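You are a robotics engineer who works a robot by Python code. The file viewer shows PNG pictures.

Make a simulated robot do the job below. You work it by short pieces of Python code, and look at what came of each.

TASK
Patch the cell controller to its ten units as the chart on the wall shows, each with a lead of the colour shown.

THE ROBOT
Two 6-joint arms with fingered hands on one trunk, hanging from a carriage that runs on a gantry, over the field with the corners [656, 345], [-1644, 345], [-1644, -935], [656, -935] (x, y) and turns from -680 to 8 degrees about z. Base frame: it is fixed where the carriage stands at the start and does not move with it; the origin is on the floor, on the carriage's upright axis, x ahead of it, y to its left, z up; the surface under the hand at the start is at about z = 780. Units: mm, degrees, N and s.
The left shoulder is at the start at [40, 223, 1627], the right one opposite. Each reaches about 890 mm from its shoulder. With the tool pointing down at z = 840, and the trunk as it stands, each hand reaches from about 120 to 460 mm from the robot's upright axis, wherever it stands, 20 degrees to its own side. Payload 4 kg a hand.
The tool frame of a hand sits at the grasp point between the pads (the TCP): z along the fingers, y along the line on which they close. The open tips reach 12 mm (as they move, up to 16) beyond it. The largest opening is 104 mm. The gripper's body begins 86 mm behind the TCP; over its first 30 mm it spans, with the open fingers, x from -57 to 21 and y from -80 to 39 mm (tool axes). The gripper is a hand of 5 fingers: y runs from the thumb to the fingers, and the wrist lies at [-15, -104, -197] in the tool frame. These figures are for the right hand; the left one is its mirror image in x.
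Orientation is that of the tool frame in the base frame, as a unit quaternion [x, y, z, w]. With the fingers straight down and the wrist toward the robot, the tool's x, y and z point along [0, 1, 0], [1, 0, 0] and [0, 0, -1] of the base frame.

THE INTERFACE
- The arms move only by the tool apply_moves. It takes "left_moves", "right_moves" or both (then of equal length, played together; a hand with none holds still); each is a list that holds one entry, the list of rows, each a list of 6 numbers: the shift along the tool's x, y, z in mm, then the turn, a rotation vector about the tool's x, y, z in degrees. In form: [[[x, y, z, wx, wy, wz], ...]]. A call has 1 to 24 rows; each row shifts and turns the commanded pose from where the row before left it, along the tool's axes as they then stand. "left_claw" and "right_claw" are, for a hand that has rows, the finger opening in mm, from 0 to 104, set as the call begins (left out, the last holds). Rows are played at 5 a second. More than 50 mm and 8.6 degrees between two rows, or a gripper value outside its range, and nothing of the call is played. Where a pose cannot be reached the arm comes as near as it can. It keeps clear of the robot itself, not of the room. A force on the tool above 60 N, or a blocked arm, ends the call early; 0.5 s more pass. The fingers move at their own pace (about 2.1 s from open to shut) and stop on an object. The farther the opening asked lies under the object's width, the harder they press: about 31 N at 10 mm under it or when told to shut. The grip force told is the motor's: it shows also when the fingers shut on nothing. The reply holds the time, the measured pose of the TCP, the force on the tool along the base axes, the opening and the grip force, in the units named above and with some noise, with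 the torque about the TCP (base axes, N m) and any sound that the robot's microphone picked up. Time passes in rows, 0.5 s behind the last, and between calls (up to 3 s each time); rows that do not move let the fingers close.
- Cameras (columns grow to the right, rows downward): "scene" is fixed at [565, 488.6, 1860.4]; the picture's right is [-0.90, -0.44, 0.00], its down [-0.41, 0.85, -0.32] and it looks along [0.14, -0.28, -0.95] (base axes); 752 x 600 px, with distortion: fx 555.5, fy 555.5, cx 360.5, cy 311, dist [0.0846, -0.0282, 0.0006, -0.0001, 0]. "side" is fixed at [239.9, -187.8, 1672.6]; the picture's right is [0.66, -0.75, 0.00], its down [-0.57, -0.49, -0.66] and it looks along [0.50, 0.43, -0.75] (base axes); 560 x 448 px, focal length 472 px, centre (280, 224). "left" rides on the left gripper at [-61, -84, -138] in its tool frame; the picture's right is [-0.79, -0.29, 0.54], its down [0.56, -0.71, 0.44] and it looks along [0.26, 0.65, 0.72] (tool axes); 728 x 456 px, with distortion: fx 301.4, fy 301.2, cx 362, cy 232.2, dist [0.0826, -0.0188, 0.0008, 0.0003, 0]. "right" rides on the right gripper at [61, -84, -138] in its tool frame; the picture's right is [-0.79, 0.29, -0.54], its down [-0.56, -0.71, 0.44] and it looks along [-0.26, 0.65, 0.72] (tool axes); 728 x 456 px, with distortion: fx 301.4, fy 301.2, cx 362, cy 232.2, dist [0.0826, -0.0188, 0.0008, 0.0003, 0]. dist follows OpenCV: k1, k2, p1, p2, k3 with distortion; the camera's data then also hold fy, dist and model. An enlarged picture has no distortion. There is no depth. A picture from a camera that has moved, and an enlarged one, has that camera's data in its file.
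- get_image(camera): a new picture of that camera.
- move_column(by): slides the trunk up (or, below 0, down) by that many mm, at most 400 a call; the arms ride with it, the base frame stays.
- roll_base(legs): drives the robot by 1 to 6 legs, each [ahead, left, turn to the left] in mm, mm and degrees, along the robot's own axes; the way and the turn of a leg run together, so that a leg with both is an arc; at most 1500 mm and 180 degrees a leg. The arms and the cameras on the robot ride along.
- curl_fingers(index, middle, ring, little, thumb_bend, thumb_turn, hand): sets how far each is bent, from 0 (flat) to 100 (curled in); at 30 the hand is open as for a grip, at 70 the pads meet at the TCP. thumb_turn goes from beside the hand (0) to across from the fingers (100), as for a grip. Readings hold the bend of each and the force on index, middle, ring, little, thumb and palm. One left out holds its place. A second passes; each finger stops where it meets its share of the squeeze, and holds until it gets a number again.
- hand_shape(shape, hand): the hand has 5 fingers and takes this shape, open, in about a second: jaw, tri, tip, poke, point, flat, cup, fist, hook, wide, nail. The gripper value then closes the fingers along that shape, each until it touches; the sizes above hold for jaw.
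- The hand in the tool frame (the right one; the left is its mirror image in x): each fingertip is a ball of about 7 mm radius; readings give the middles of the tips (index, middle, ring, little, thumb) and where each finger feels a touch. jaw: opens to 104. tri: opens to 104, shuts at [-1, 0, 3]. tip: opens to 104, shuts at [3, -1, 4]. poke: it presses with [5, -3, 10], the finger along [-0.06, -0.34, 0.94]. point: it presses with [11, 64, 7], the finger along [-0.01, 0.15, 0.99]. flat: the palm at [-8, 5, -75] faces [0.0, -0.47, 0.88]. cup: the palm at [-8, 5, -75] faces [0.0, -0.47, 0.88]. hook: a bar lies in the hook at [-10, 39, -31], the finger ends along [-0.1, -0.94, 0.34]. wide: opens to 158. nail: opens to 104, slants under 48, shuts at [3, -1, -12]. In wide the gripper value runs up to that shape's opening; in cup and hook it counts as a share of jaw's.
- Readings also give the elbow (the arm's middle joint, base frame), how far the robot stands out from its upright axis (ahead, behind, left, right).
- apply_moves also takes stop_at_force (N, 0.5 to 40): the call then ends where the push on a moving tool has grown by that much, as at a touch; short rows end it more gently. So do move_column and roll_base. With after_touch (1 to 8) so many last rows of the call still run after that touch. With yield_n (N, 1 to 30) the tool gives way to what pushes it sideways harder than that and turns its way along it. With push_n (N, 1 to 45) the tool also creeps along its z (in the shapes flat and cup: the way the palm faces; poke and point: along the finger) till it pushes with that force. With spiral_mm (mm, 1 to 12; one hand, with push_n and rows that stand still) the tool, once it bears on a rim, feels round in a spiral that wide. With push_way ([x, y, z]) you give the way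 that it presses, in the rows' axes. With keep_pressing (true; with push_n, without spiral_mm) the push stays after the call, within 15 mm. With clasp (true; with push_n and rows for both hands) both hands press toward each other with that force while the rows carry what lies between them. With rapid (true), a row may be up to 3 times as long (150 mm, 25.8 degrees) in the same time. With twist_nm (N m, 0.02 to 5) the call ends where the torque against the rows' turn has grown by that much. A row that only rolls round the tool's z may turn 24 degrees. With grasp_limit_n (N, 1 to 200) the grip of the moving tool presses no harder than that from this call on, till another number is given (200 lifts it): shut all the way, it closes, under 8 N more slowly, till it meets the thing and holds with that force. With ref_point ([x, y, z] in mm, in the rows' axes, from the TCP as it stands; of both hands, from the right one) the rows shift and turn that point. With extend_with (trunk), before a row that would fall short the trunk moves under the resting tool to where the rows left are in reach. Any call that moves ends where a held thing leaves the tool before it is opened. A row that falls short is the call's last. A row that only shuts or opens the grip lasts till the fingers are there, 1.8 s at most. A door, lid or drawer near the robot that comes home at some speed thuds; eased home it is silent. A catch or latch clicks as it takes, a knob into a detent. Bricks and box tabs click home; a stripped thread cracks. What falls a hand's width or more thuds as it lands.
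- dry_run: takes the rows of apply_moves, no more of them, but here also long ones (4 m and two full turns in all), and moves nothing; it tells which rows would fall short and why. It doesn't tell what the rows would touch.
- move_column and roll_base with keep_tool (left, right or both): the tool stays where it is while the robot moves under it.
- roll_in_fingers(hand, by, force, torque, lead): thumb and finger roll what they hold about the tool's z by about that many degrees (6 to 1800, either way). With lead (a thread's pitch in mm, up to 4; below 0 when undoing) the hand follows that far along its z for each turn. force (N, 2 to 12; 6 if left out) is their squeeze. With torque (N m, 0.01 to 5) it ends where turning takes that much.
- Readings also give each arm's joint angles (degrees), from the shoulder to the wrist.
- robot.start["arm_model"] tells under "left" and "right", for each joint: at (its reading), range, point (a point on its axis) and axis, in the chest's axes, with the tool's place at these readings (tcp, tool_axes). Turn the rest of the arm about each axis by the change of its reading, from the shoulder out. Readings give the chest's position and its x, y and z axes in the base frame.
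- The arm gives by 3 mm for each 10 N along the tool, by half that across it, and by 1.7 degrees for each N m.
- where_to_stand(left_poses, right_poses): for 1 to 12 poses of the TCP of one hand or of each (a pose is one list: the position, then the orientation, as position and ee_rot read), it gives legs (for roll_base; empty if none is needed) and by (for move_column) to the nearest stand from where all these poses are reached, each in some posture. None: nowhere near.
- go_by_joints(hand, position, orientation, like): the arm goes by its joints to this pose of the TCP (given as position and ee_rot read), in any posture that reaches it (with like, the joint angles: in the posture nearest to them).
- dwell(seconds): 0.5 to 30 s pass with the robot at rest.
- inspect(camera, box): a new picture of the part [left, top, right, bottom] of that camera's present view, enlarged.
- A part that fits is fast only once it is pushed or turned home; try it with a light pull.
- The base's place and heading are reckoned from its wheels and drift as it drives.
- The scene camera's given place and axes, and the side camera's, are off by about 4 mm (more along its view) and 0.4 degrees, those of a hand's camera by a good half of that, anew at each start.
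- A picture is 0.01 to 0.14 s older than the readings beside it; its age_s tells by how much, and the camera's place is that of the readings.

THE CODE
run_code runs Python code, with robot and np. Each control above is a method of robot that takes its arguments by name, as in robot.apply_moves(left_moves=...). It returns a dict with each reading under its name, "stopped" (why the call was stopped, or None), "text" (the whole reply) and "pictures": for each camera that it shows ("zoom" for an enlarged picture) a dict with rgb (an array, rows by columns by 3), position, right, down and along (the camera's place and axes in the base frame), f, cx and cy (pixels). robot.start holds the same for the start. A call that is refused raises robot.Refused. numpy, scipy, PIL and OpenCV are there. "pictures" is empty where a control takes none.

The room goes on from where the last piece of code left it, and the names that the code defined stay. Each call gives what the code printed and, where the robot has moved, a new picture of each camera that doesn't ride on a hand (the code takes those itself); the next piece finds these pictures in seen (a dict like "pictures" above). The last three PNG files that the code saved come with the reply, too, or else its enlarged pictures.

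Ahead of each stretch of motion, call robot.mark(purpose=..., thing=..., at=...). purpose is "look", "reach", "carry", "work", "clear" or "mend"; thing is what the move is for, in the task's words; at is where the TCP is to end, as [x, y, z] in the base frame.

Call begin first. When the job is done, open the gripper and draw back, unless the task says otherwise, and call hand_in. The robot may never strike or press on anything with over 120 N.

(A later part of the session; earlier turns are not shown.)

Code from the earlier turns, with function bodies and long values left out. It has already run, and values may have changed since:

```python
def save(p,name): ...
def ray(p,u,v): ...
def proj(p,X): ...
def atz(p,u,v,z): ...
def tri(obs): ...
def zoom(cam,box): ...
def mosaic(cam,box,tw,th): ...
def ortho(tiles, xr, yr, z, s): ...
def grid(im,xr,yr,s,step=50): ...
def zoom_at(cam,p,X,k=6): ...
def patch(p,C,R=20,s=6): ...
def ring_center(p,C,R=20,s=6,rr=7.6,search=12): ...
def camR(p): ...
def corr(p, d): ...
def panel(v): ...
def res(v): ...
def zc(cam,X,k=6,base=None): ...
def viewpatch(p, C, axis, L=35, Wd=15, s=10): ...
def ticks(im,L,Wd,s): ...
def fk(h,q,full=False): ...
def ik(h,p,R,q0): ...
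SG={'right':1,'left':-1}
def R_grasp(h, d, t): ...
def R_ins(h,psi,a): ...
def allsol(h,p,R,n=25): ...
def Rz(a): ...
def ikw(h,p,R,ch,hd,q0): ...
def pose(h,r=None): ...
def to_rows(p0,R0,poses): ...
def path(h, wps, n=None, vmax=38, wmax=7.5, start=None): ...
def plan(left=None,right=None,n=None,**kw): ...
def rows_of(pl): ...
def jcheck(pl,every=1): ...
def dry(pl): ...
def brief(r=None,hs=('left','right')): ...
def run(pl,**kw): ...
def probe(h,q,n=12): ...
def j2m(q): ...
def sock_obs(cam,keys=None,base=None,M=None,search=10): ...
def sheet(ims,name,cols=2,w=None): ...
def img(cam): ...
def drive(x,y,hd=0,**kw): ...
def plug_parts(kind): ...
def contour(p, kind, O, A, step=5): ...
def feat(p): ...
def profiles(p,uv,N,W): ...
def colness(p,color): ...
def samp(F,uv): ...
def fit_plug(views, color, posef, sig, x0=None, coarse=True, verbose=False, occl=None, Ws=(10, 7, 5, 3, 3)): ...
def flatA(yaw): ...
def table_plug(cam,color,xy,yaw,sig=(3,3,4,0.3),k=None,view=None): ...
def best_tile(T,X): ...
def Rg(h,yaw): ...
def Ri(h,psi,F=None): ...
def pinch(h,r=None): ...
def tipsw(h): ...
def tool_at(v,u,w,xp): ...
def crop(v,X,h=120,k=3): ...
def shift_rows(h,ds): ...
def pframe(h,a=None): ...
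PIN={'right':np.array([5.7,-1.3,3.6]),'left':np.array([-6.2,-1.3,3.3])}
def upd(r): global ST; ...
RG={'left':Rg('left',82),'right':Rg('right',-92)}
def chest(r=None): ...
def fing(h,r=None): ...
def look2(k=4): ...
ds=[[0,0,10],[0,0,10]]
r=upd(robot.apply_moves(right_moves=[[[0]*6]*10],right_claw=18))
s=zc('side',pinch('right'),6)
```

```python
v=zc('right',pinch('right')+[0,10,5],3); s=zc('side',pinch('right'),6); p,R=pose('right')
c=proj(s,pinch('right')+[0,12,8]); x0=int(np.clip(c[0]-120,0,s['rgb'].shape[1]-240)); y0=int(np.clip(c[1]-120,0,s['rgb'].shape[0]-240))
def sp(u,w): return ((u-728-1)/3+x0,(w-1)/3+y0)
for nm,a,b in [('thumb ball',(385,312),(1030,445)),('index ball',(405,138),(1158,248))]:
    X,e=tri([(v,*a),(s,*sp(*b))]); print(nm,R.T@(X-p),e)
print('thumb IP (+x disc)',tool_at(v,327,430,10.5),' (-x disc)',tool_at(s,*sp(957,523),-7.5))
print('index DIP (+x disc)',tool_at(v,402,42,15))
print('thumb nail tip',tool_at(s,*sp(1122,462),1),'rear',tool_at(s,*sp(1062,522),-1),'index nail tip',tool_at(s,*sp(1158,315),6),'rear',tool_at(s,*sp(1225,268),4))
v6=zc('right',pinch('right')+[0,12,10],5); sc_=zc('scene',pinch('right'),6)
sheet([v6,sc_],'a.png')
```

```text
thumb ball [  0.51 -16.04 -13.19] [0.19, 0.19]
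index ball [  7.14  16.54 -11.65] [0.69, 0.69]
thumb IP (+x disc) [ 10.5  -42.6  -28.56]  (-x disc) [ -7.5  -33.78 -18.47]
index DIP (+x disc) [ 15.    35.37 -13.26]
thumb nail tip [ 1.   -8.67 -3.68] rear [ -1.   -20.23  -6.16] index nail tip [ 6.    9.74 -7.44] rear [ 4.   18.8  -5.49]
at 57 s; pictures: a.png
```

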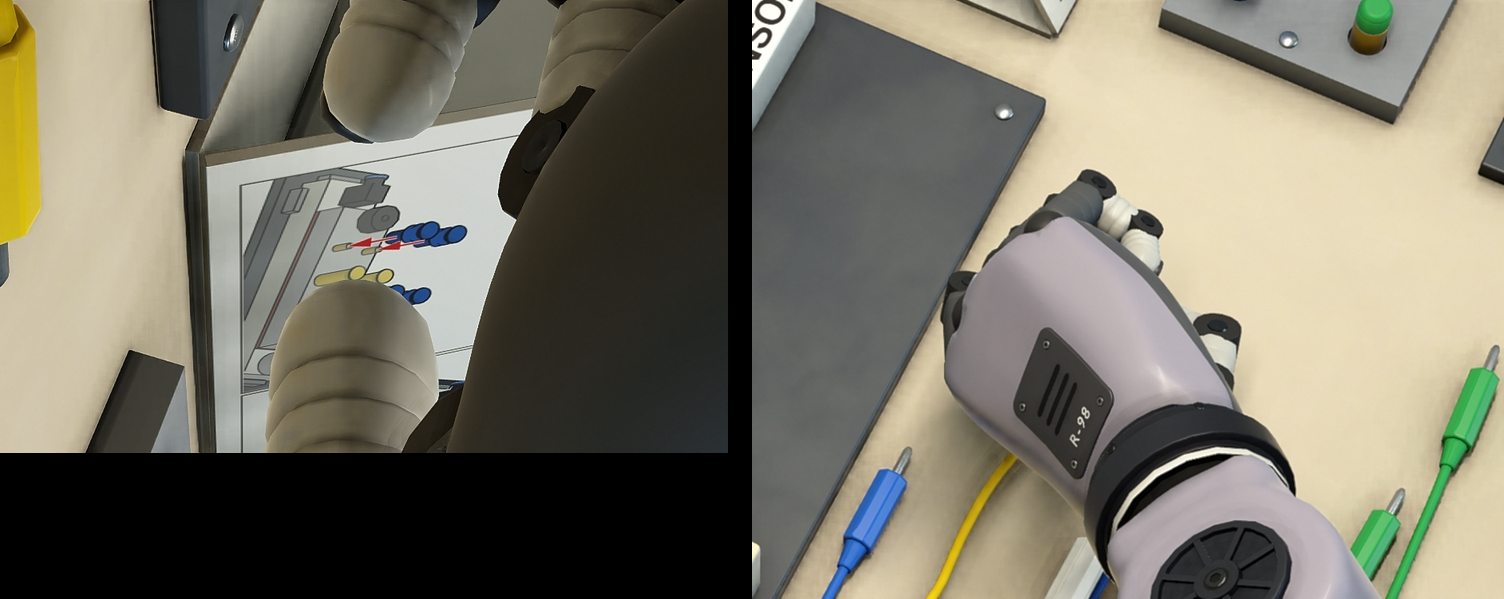

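```python
r=upd(robot.curl_fingers(hand='left',index=63,thumb_bend=61.5,thumb_turn=95)); fing('left')
a=table_plug('left','yellow',(748,489),88,(3,3,5,0.6),k=3); d=table_plug('scene','yellow',(749,487),88,(3,3,4,0.05))
sheet(a['ov']+d['ov'],'a.png',4)
AA=27; PF={h:pframe(h) for h in SG}
def camlow(h,P,R):
    s=SG[h]; A=np.array([[-0.79,0.29*s,-0.54*s],[-0.56*s,-0.71,0.44],[-0.26*s,0.65,0.72]]); c=np.array([61*s,-84,-138])-A[2]*11
    C=P+R@(c-PIN[h]); return C,C[2]-11*np.abs((R@A.T)[2]).sum()
print(camlow('left',np.r_[748,470,787.3],Rg('left',88)))
```

```text
left bend [63.0, 93.0, 95.0, 96.0, 63.0, 97.0] tips [-6.6, 15.9, 3.6] [-6.9, -18.5, 2.8] ff 0.1 0.0 w 20.8 grip 0.2 F [0.9, 0.1, -0.8] touch [] tipsw [[757.2, 466.6, 825.8], [723.2, 471.5, 825.3]] 
left yellow front [746.26 489.04 786.14] yaw 90.8 sd [0.55 0.67 0.38 0.31] [(79, 104)]
scene yellow front [745.87 486.66 785.5 ] yaw 90.2 sd [0.11 0.2  0.35 0.05] [(56, 98)]
(array([647.59, 317.16, 802.24]), np.float64(787.6501542151296))
at 58 s; pictures: scene, side, a.png
```

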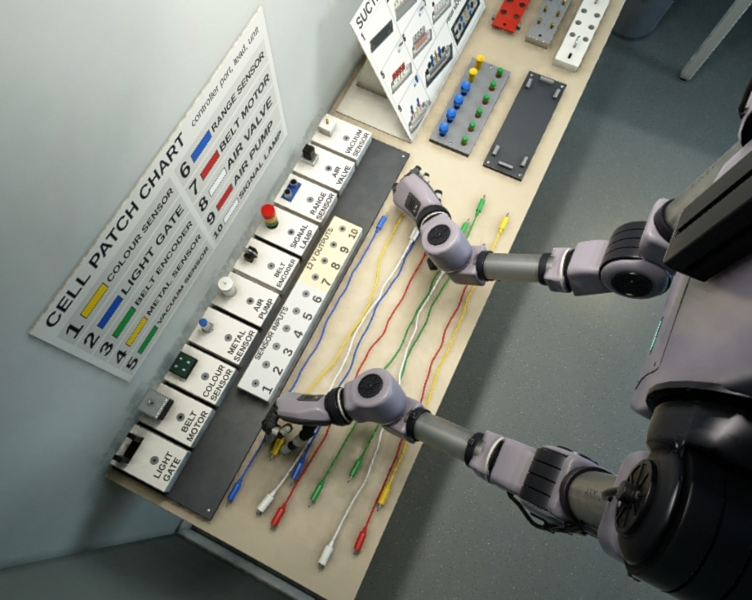

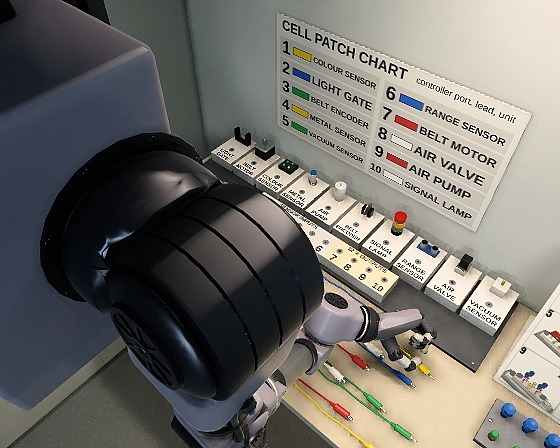

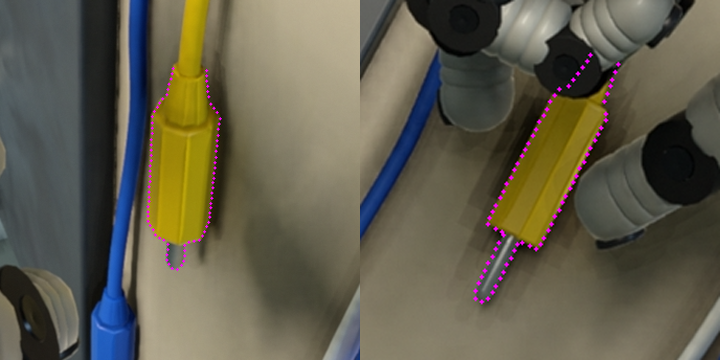

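```python
robot.mark(purpose='reach',thing='yellow lead for port 1, left plug',at=[746,470,788])
RG['left']=Rg('left',90.3)
pl=plan(left=[(np.array([746,470,800]),RG['left']),(np.array([746,470,792]),RG['left'])],n=6); dry(pl)
r=run(pl); print(pinch('left'))
pl=plan(left=[(np.array([746,470,785]),RG['left'])],n=6)
r=run(pl,stop_at_force=2.5,grasp_limit_n=200); fing('left'); print(pinch('left'))
def look1(h,k=4):
    cam='scene' if h=='left' else 'side'; s=zc(cam,pinch(h),6); sheet([zc(h,pinch(h),k),crop(s,pinch(h),110,2)],'a.png')
look1('left')
```

```text
left 6 rows; end q [   5.   -7.   40. -109.  -52.   59.] margin 16 err 0.0 min|q6| 40 max step 5
  dry: every row is in reach
left fingertips at the last pose, as now bent (base frame): [[763.0, 469.0, 790.0], [741.0, 432.0, 828.0], [737.0, 432.0, 846.0], [734.0, 433.0, 863.0], [728.0, 469.0, 790.0]]
[744.75 468.82 790.25]
  left bend [62.0, 93.0, 95.0, 96.0, 60.0, 96.0] tips [-6.6, 15.9, 3.6] [-7.2, -20.9, 3.2] ff 0.0 3.3 w 21.7 grip 2.0 F [-1.0, 1.3, 4.1] touch [[-10.8, -23.9, 12.0]] tipsw [[763.7, 470.3, 788.6], [726.9, 470.7, 787.8]] stopped in row 6 (left hand): the force on the tool changed by as much as was asked; the commanded pose now lies on the row's line, as far along as the tool got
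[746.49 470.68 788.86]
at 61 s; pictures: scene, side, a.png
```

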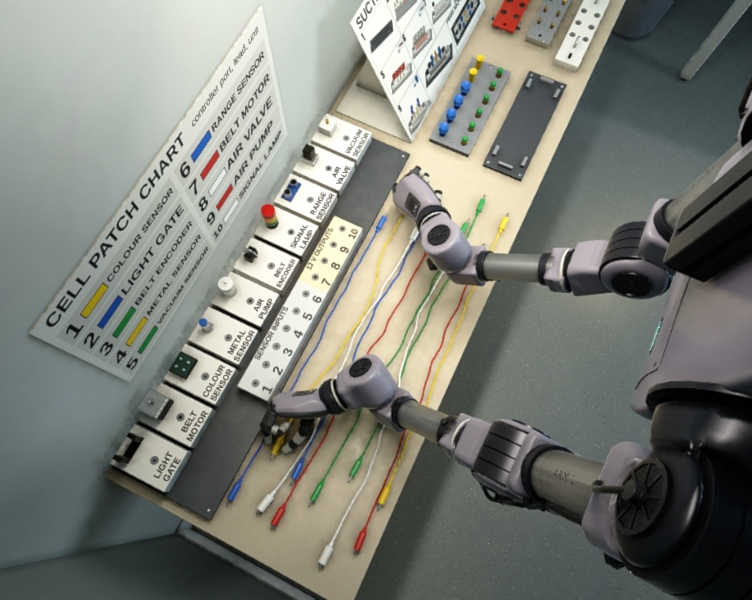

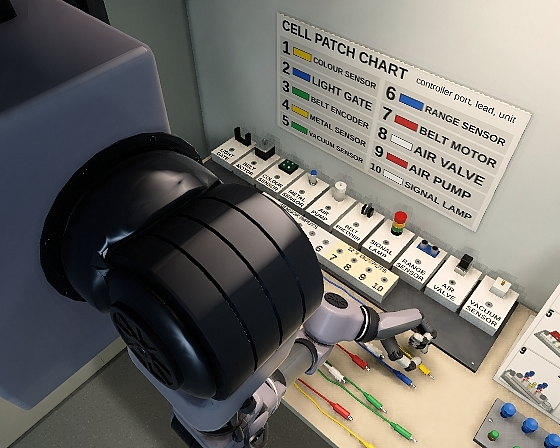

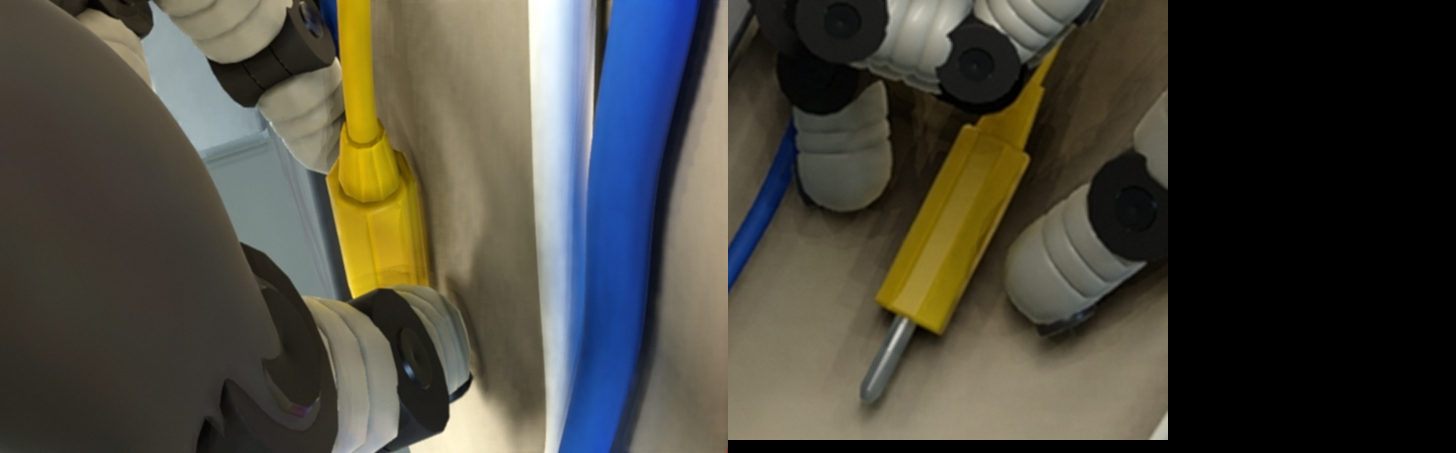

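```python
r=upd(robot.apply_moves(left_moves=shift_rows('left',[[0,0,-1.0]]))); fing('left')
r=upd(robot.curl_fingers(hand='left',index=69,thumb_bend=68.5)); fing('left')
look1('left')
```

```text
left bend [62.0, 93.0, 95.0, 96.0, 63.0, 97.0] tips [-6.6, 15.9, 3.6] [-5.9, -20.6, 4.4] ff 0.2 4.7 w 21.1 grip 2.6 F [-1.3, -0.9, 5.0] touch [[-10.3, -23.7, 13.6]] tipsw [[763.8, 469.5, 787.8], [727.3, 471.5, 787.6]] 
  left bend [66.0, 93.0, 95.0, 96.0, 70.0, 98.0] tips [-6.0, 10.3, 5.2] [-5.5, -11.9, 3.7] ff 2.3 6.3 w 7.6 grip 4.1 F [-0.5, -0.2, 4.2] touch [[-5.8, 5.0, 5.1], [-7.9, -11.5, 10.2]] tipsw [[758.0, 470.9, 788.1], [735.7, 470.5, 789.0]]
at 63 s; pictures: scene, side, a.png
```

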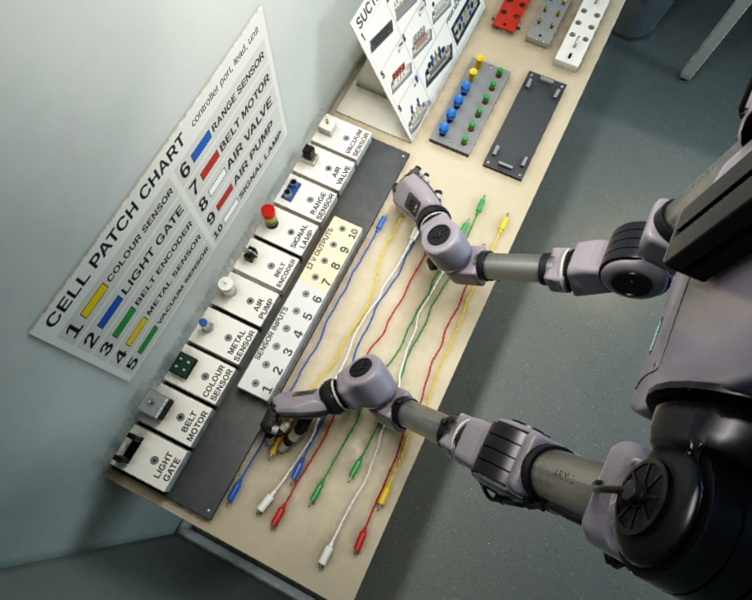

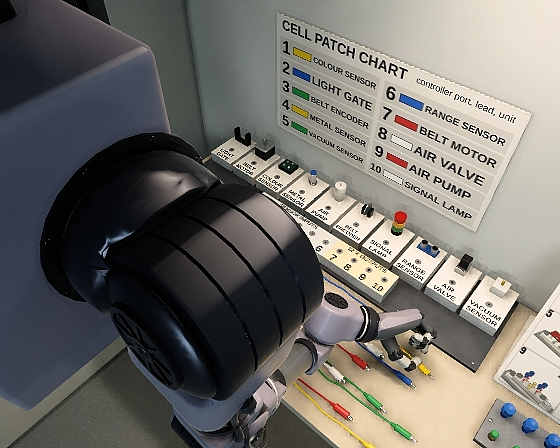

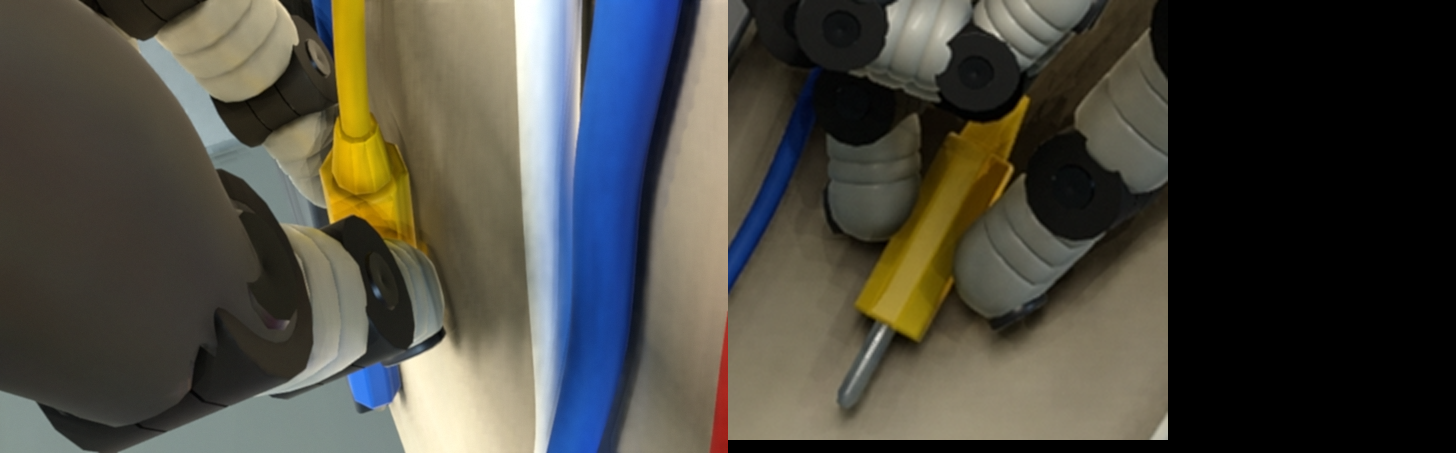

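```python
robot.mark(purpose='carry',thing='yellow lead, left plug to the colour sensor',at=[746,470,805])
r=upd(robot.apply_moves(left_moves=shift_rows('left',[[0,0,3],[0,0,5],[0,0,6],[0,0,4]]))); fing('left')
i1=zc('left',pinch('left'),6); 
r=upd(robot.dwell(seconds=1.0)); fing('left')
i2=zc('left',pinch('left'),6); s=zc('scene',pinch('left'),6)
sheet([i1,i2,crop(s,pinch('left'),110,2)],'a.png')
```

```text
left bend [66.0, 93.0, 95.0, 96.0, 70.0, 98.0] tips [-5.8, 10.8, 5.4] [-5.0, -11.8, 4.1] ff 2.4 2.4 w 7.6 grip 3.0 F [-0.4, 0.3, -0.3] touch [[-6.5, 4.3, 5.3], [-5.2, -6.2, 5.2]] tipsw [[756.9, 471.6, 804.8], [734.2, 471.4, 805.8]] 
  left bend [66.0, 93.0, 95.0, 96.0, 70.0, 98.0] tips [-5.8, 10.8, 5.4] [-5.0, -11.8, 4.1] ff 2.4 2.4 w 7.6 grip 2.4 F [0.5, 0.7, 0.7] touch [[-6.5, 4.8, 5.1], [-5.2, -6.0, 5.3]] tipsw [[757.4, 471.9, 805.0], [734.7, 471.7, 806.0]]
at 65 s; pictures: scene, side, a.png
```

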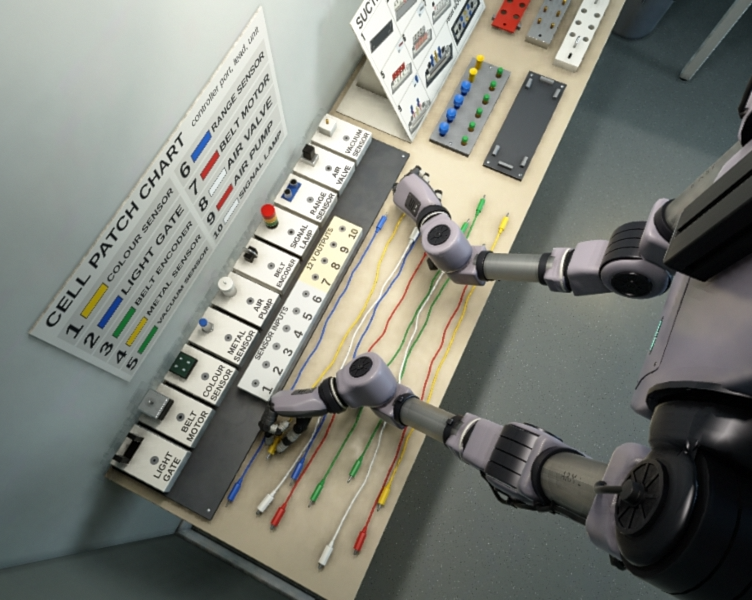

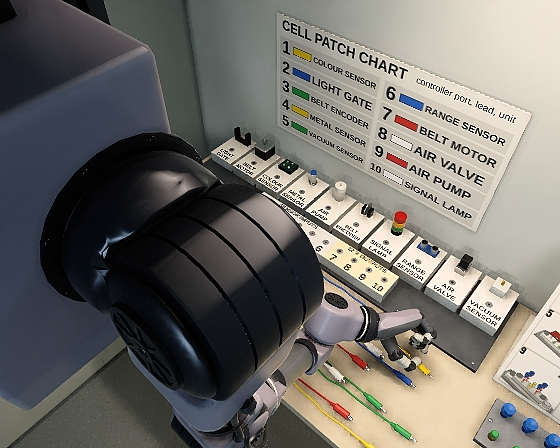

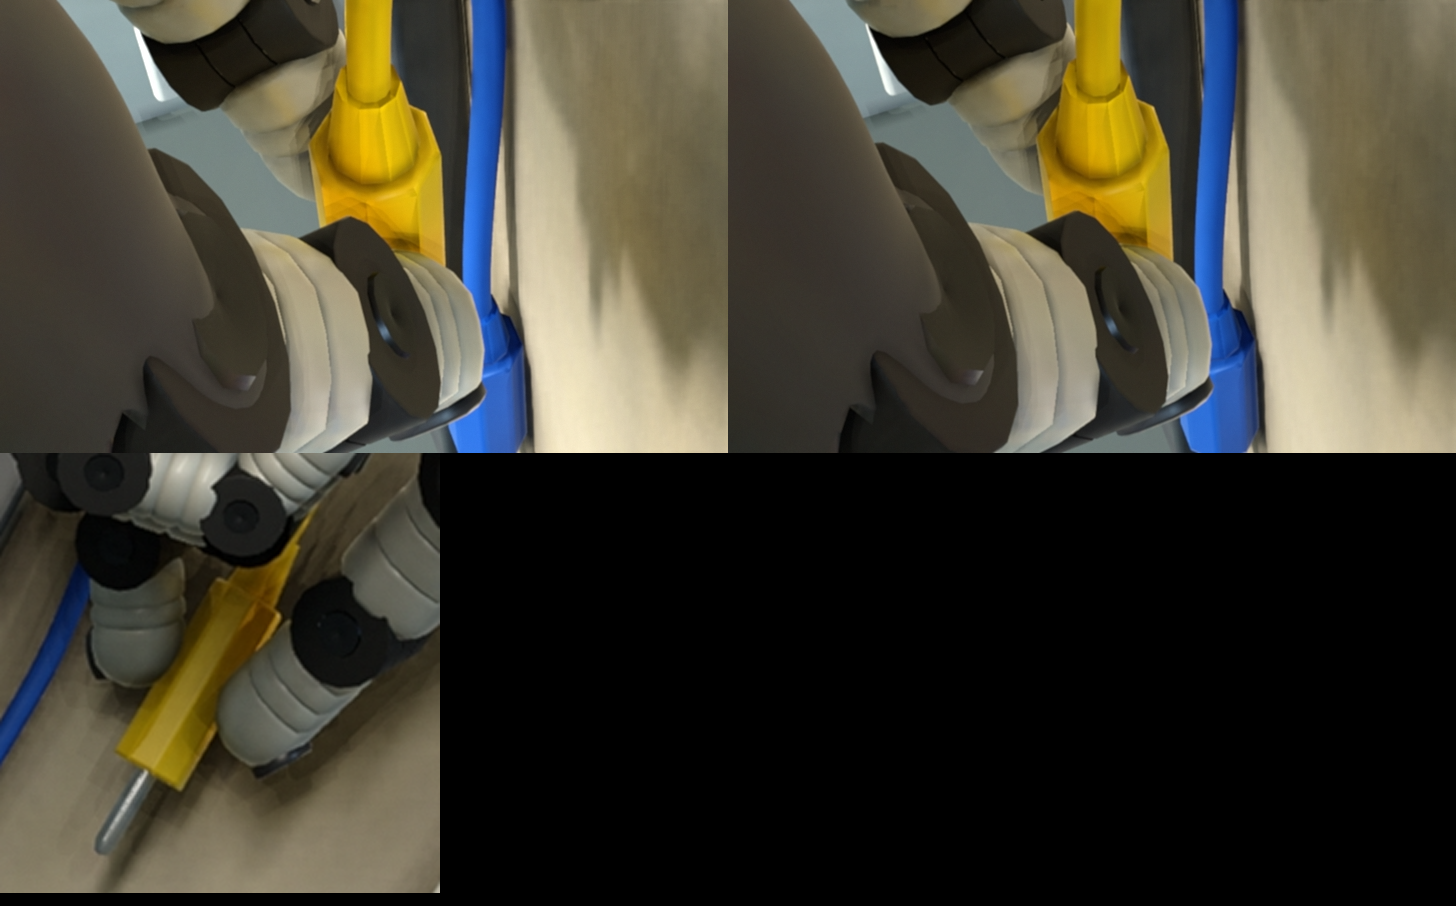

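```python
r=upd(robot.curl_fingers(hand='left',index=72,thumb_bend=70.5)); fing('left')
i1=zc('left',pinch('left'),6)
robot.mark(purpose='reach',thing='yellow lead for port 1, right plug',at=[735,-132,788])
r=upd(robot.hand_shape(shape='tip',hand='right'))
r=upd(robot.curl_fingers(hand='right',index=63,thumb_bend=61.5,thumb_turn=96)); fing('right'); fing('left')
i2=zc('left',pinch('left'),6)
b=table_plug('right','yellow',(730,-150),-97,(4,3,5,0.6),k=3); c=table_plug('side','yellow',(730,-149),-97,(4,3,5,0.05))
sheet([i1,i2]+b['ov']+c['ov'],'a.png')
```

```text
left bend [64.0, 93.0, 95.0, 96.0, 68.0, 97.0] tips [-6.6, 12.5, 5.0] [-7.4, -7.1, 1.7] ff 8.8 8.9 w 6.1 grip 9.1 F [0.3, -0.8, 0.3] touch [[-6.6, 9.3, 4.7], [-7.6, -2.2, 3.0]] tipsw [[759.0, 471.1, 804.4], [739.4, 468.4, 804.9]] 
  right bend [44.0, 93.0, 95.0, 96.0, 62.0, 98.0] tips [8.9, 35.8, 8.1] [3.7, -26.5, 4.8] ff 0.1 0.1 w 48.2 grip 0.0 F [-0.1, -0.2, -0.2] touch [] tipsw [[760.1, -134.1, 818.6], [697.8, -133.6, 823.9]] 
  left bend [64.0, 93.0, 95.0, 96.0, 68.0, 97.0] tips [-7.3, 14.2, 4.9] [-7.4, -7.1, 1.7] ff 8.9 8.9 w 6.1 grip 8.8 F [0.4, 0.0, -0.2] touch [[-7.1, 9.3, 3.0], [-7.9, -2.5, 2.4]] tipsw [[760.7, 470.5, 803.9], [739.4, 468.3, 804.9]] 
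right yellow front [ 725.15 -147.29  786.72] yaw -99.6 sd [0.4  0.74 0.31 0.29] [(95, 105)]
side yellow front [ 725.69 -148.01  785.5 ] yaw -100.0 sd [0.13 0.24 0.38 0.05] [(58, 95)]
at 68 s; pictures: scene, side, a.png
```

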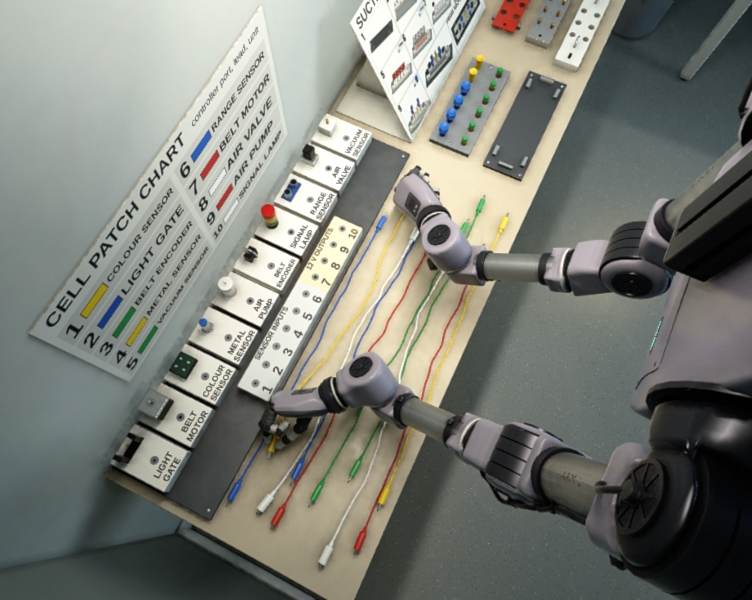

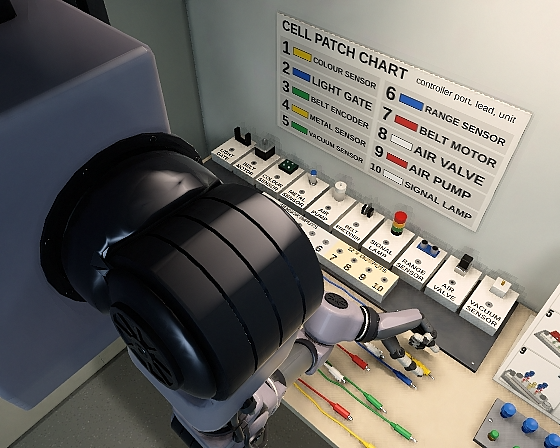

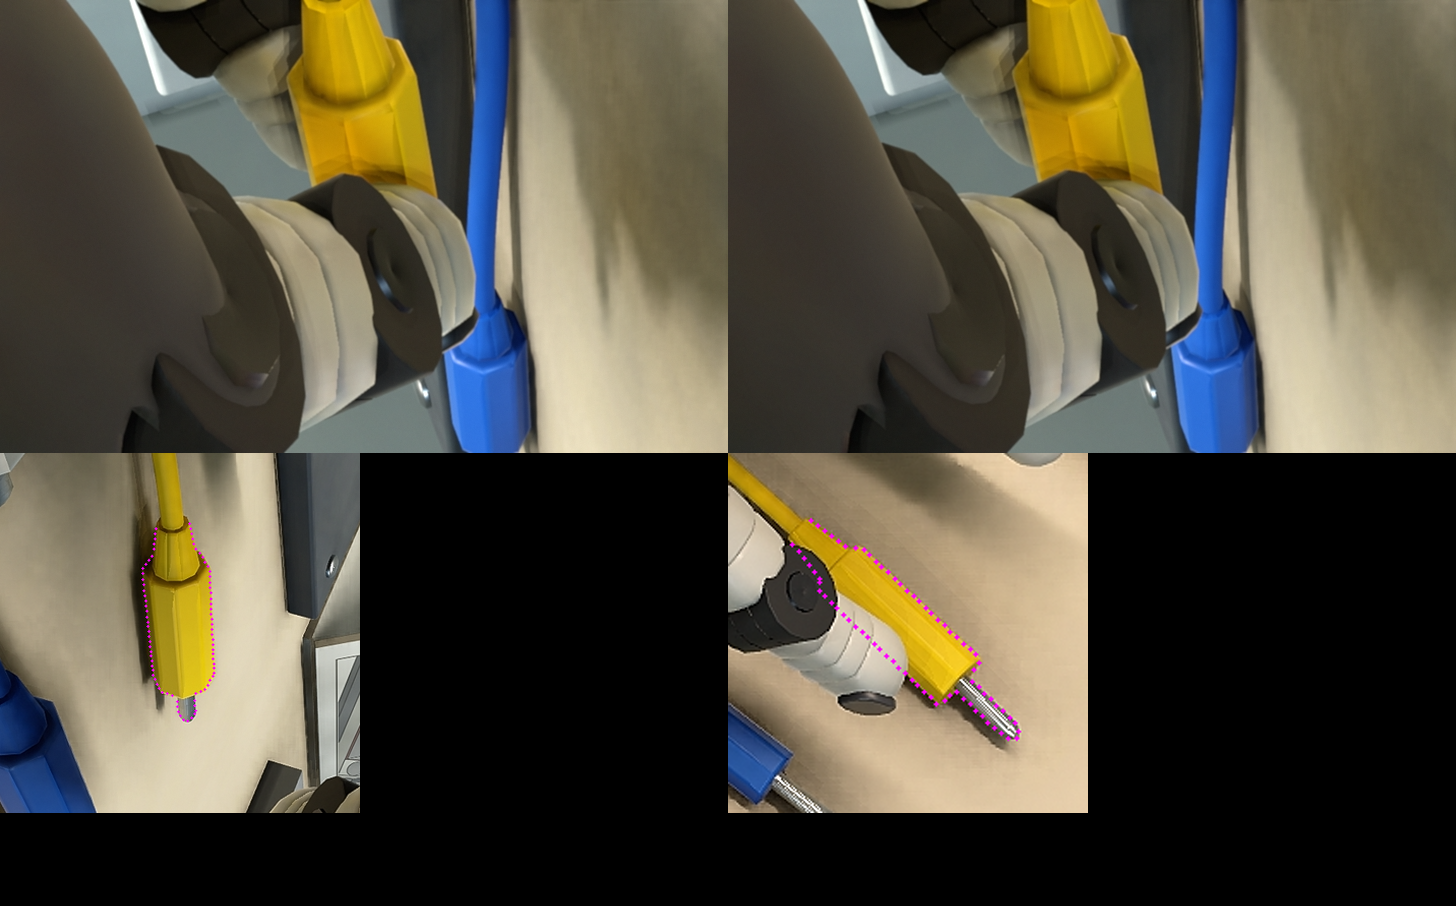

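```python
RG['right']=Rg('right',-98.5); P=np.array([728.3,-130,0.])
print(camlow('right',P+[0,0,787.5],RG['right']))
pl=plan(right=[(P+[0,0,803],RG['right']),(P+[0,0,797],RG['right'])],n=6); dry(pl)
r=run(pl); fing('right'); print(pinch('right'))
pl=plan(right=[(P+[0,0,785],RG['right'])],n=8)
r=run(pl,stop_at_force=3); fing('right'); print(pinch('right')); fing('left')
look1('right')
```

```text
(array([657.49,  39.07, 802.13]), np.float64(787.5408871426057))
  right 6 rows; end q [   6.   -9.   38. -104.  -59.   58.] margin 14 err 0.0 min|q6| 49 max step 5
  dry: every row is in reach
right fingertips at the last pose, as now bent (base frame): [[764.0, -137.0, 793.0], [729.0, -92.0, 835.0], [725.0, -92.0, 853.0], [721.0, -94.0, 869.0], [702.0, -130.0, 798.0]]
  right bend [51.0, 93.0, 95.0, 96.0, 60.0, 98.0] tips [7.2, 28.7, 8.3] [5.4, -21.5, 2.0] ff 0.0 0.1 w 33.6 grip 0.1 F [-0.4, 0.0, 0.5] touch [] tipsw [[755.7, -137.2, 795.0], [706.3, -126.6, 798.6]] 
[ 726.25 -130.26  797.97]
  right bend [51.0, 93.0, 95.0, 96.0, 60.0, 98.0] tips [7.2, 28.7, 8.3] [5.4, -21.5, 2.0] ff 1.4 0.0 w 33.5 grip 0.4 F [-0.3, -0.5, 0.6] touch [[11.3, 31.1, 14.9]] tipsw [[759.1, -137.3, 786.9], [709.7, -126.8, 790.5]] stopped in row 6 (right hand): the force on the tool changed by as much as was asked; the commanded pose now lies on the row's line, as far along as the tool got
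[ 729.66 -130.37  789.86]
  left bend [64.0, 93.0, 95.0, 96.0, 73.0, 97.0] tips [-7.3, 14.2, 4.9] [-7.4, -7.1, 1.7] ff 8.9 8.8 w 6.1 grip 9.0 F [-0.3, 0.0, -0.1] touch [[-7.8, 9.0, 3.9], [-6.6, -2.3, 3.3]] tipsw [[762.0, 470.3, 803.0], [740.7, 468.1, 804.0]] stopped in row 6 (right hand): the force on the tool changed by as much as was asked; the commanded pose now lies on the row's line, as far along as the tool got
at 72 s; pictures: scene, side, a.png
```

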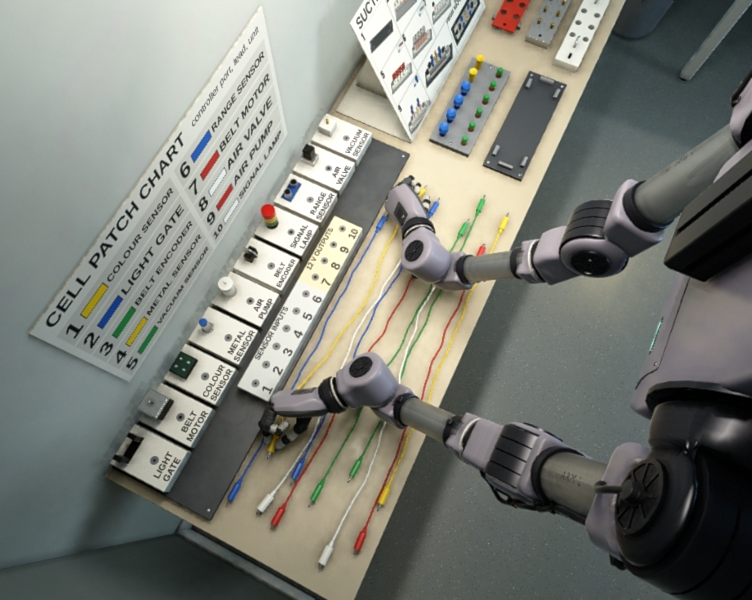

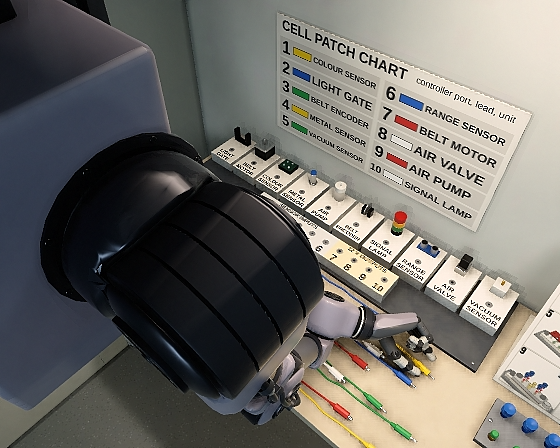

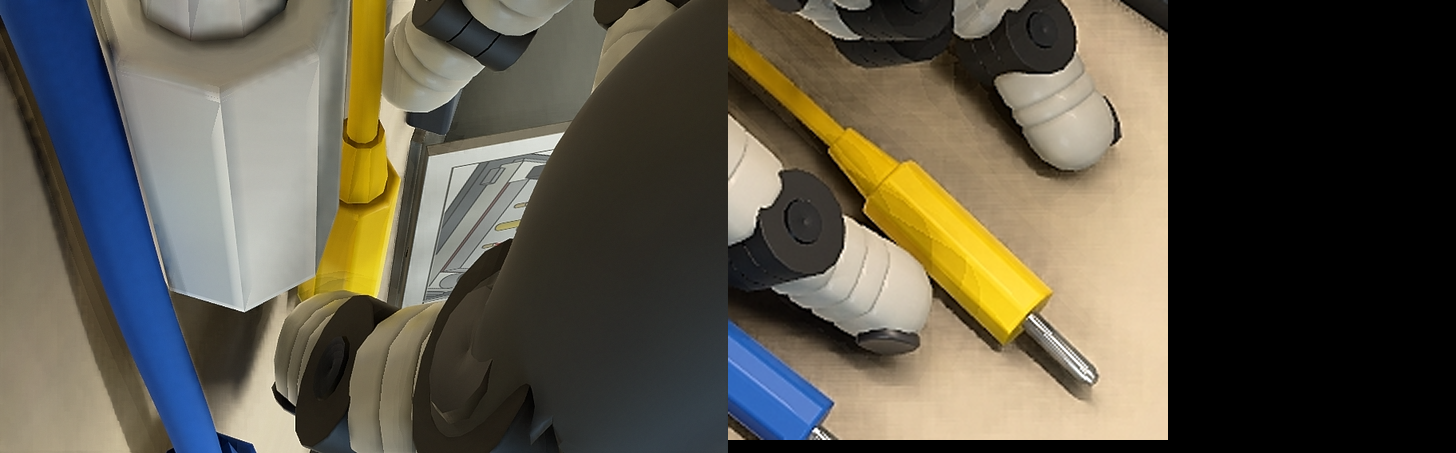

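```python
r=upd(robot.curl_fingers(hand='right',index=64)); fing('right')
r=upd(robot.apply_moves(right_moves=shift_rows('right',[[-0.5,0,-1.0],[-0.5,0,-1.0]]))); fing('right'); print(pinch('right'))
look1('right')
```

```text
right bend [50.0, 93.0, 95.0, 96.0, 60.0, 98.0] tips [7.2, 28.7, 8.3] [5.4, -21.5, 2.0] ff 1.7 0.1 w 33.6 grip 0.9 F [1.0, 1.0, 2.0] touch [[12.0, 31.5, 15.0]] tipsw [[759.0, -137.3, 786.9], [709.6, -126.8, 790.5]] 
  right bend [50.0, 93.0, 95.0, 96.0, 60.0, 98.0] tips [7.2, 28.7, 8.3] [5.4, -21.5, 2.0] ff 2.9 0.1 w 34.1 grip 1.5 F [1.0, -0.3, 2.7] touch [[11.9, 32.9, 15.2]] tipsw [[757.2, -137.3, 787.3], [707.8, -126.8, 790.9]] 
[ 727.76 -130.37  790.26]
at 74 s; pictures: scene, side, a.png
```

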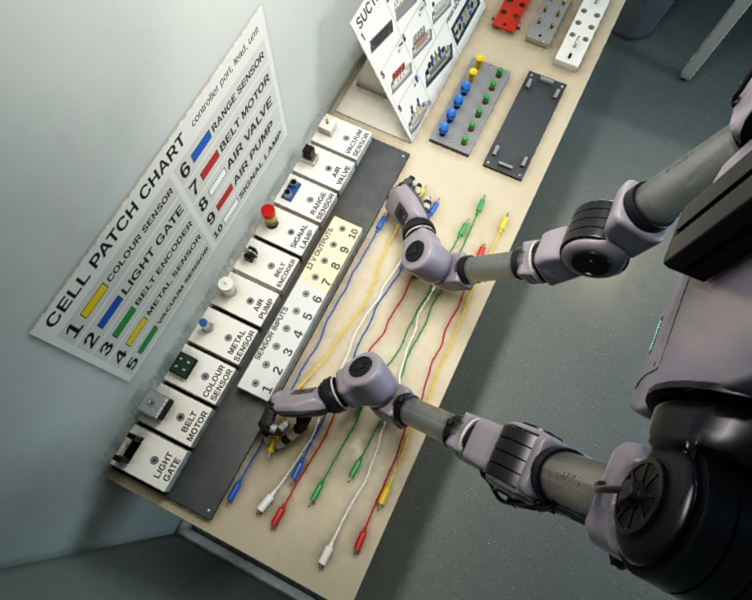

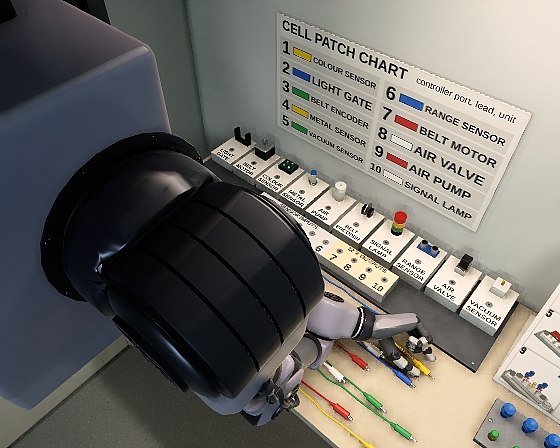

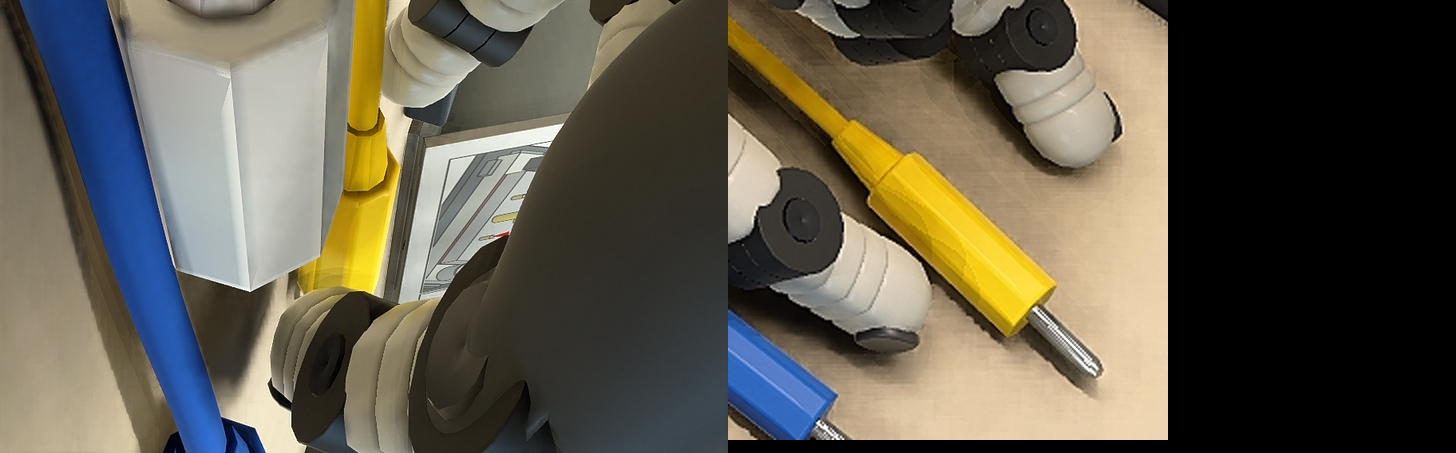

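```python
r=upd(robot.apply_moves(right_moves=shift_rows('right',[[0,0,3.0]]),grasp_limit_n=200)); fing('right')
r=upd(robot.curl_fingers(hand='right',index=64)); fing('right'); print(pinch('right'))
c=table_plug('side','yellow',(726,-148),-99,(2,2,3,0.05))
look1('right')
```

```text
right bend [51.0, 93.0, 95.0, 96.0, 60.0, 98.0] tips [6.8, 27.2, 8.0] [5.4, -21.5, 2.0] ff 0.0 0.0 w 33.4 grip 0.1 F [-0.8, 0.3, -0.3] touch [] tipsw [[755.5, -136.0, 787.7], [707.6, -125.8, 791.0]] 
  right bend [64.0, 93.0, 95.0, 96.0, 60.0, 98.0] tips [7.0, 14.3, 4.1] [5.4, -21.5, 2.0] ff 0.0 0.0 w 20.8 grip 0.0 F [1.0, 0.2, 0.2] touch [] tipsw [[743.5, -130.9, 789.4], [708.0, -125.7, 791.2]] 
[ 727.94 -129.26  790.57]
side yellow front [ 725.86 -147.76  785.5 ] yaw -99.8 sd [0.11 0.23 0.31 0.05] [(83, 96)]
at 75 s; pictures: scene, side, a.png
```

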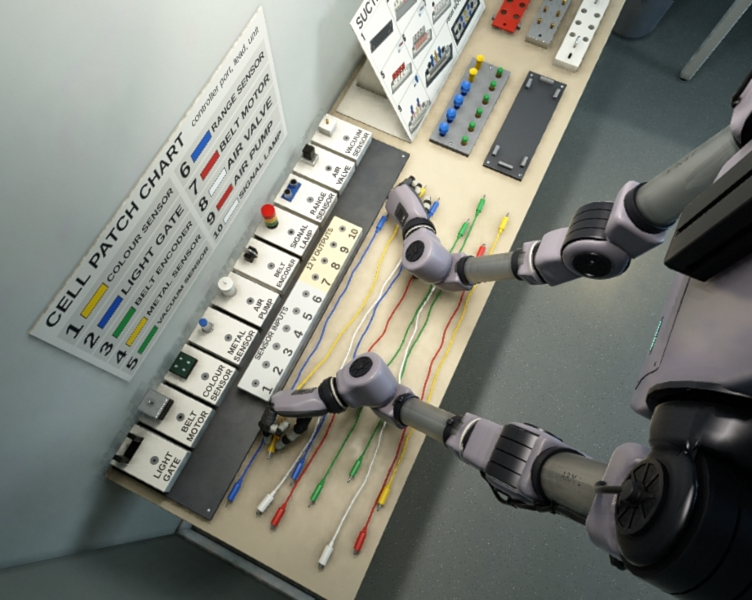

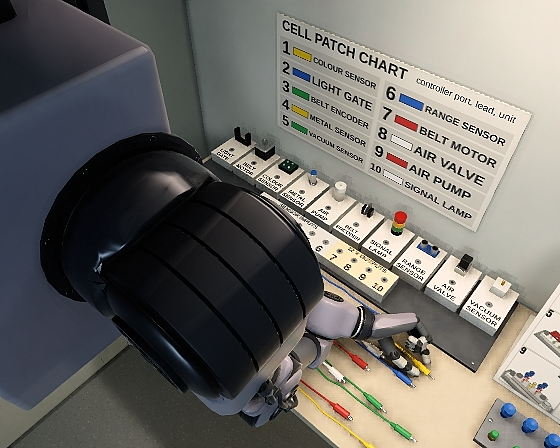

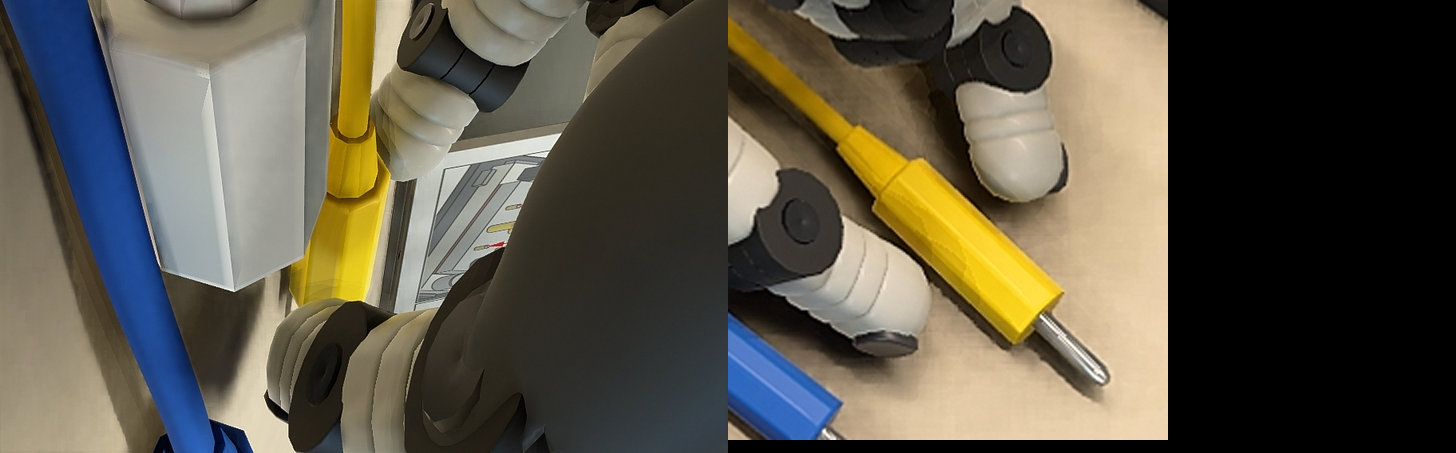

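```python
r=upd(robot.curl_fingers(hand='right',thumb_bend=63,thumb_turn=95)); fing('right')
pl=plan(right=[(np.array([728.8,-129.8,785.5]),RG['right'])],n=5)
r=run(pl,stop_at_force=4); fing('right'); print(pinch('right'))
```

```text
right bend [64.0, 93.0, 95.0, 96.0, 63.0, 97.0] tips [7.0, 14.3, 4.1] [6.0, -17.6, 2.5] ff 0.0 0.0 w 17.5 grip 0.0 F [0.2, 0.2, 0.3] touch [] tipsw [[743.4, -131.0, 789.4], [711.8, -126.4, 790.6]] 
  right bend [64.0, 93.0, 95.0, 96.0, 63.0, 97.0] tips [7.0, 14.3, 4.1] [6.0, -17.6, 2.5] ff 1.4 1.7 w 17.5 grip 1.7 F [-1.0, 0.6, 3.0] touch [[11.0, 15.2, 11.6], [9.4, -21.5, 11.3]] tipsw [[743.4, -132.6, 786.6], [711.8, -127.6, 787.7]] 
[ 727.84 -130.77  787.77]
at 77 s; pictures: scene, side
```

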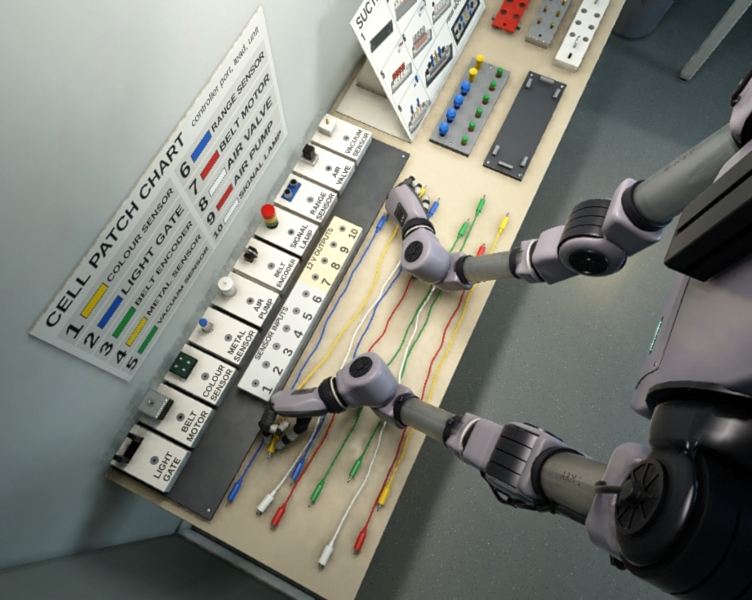

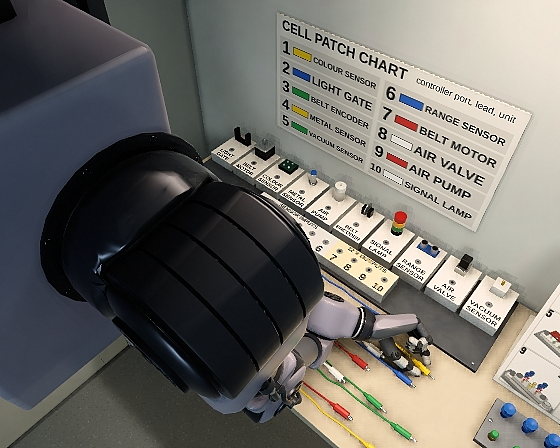

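```python
r=upd(robot.curl_fingers(hand='right',index=72,thumb_bend=69)); fing('right'); fing('left')
look2(6)
```

```text
right bend [68.0, 93.0, 95.0, 96.0, 70.0, 98.0] tips [6.0, 9.0, 3.8] [7.1, -12.6, 5.5] ff 3.6 7.5 w 7.0 grip 5.9 F [-0.6, 0.4, 3.8] touch [[5.8, 3.9, 3.6], [8.9, -12.9, 8.6]] tipsw [[740.3, -133.2, 788.5], [718.7, -131.5, 786.4]] 
  left bend [64.0, 93.0, 95.0, 96.0, 73.0, 97.0] tips [-7.3, 14.2, 4.9] [-7.4, -7.1, 1.7] ff 8.8 8.8 w 6.1 grip 8.6 F [-0.7, 0.8, 0.3] touch [[-7.0, 9.5, 3.8], [-7.2, -1.8, 3.3]] tipsw [[762.0, 470.2, 803.0], [740.7, 468.0, 804.0]]
at 78 s; pictures: scene, side, a.png
```

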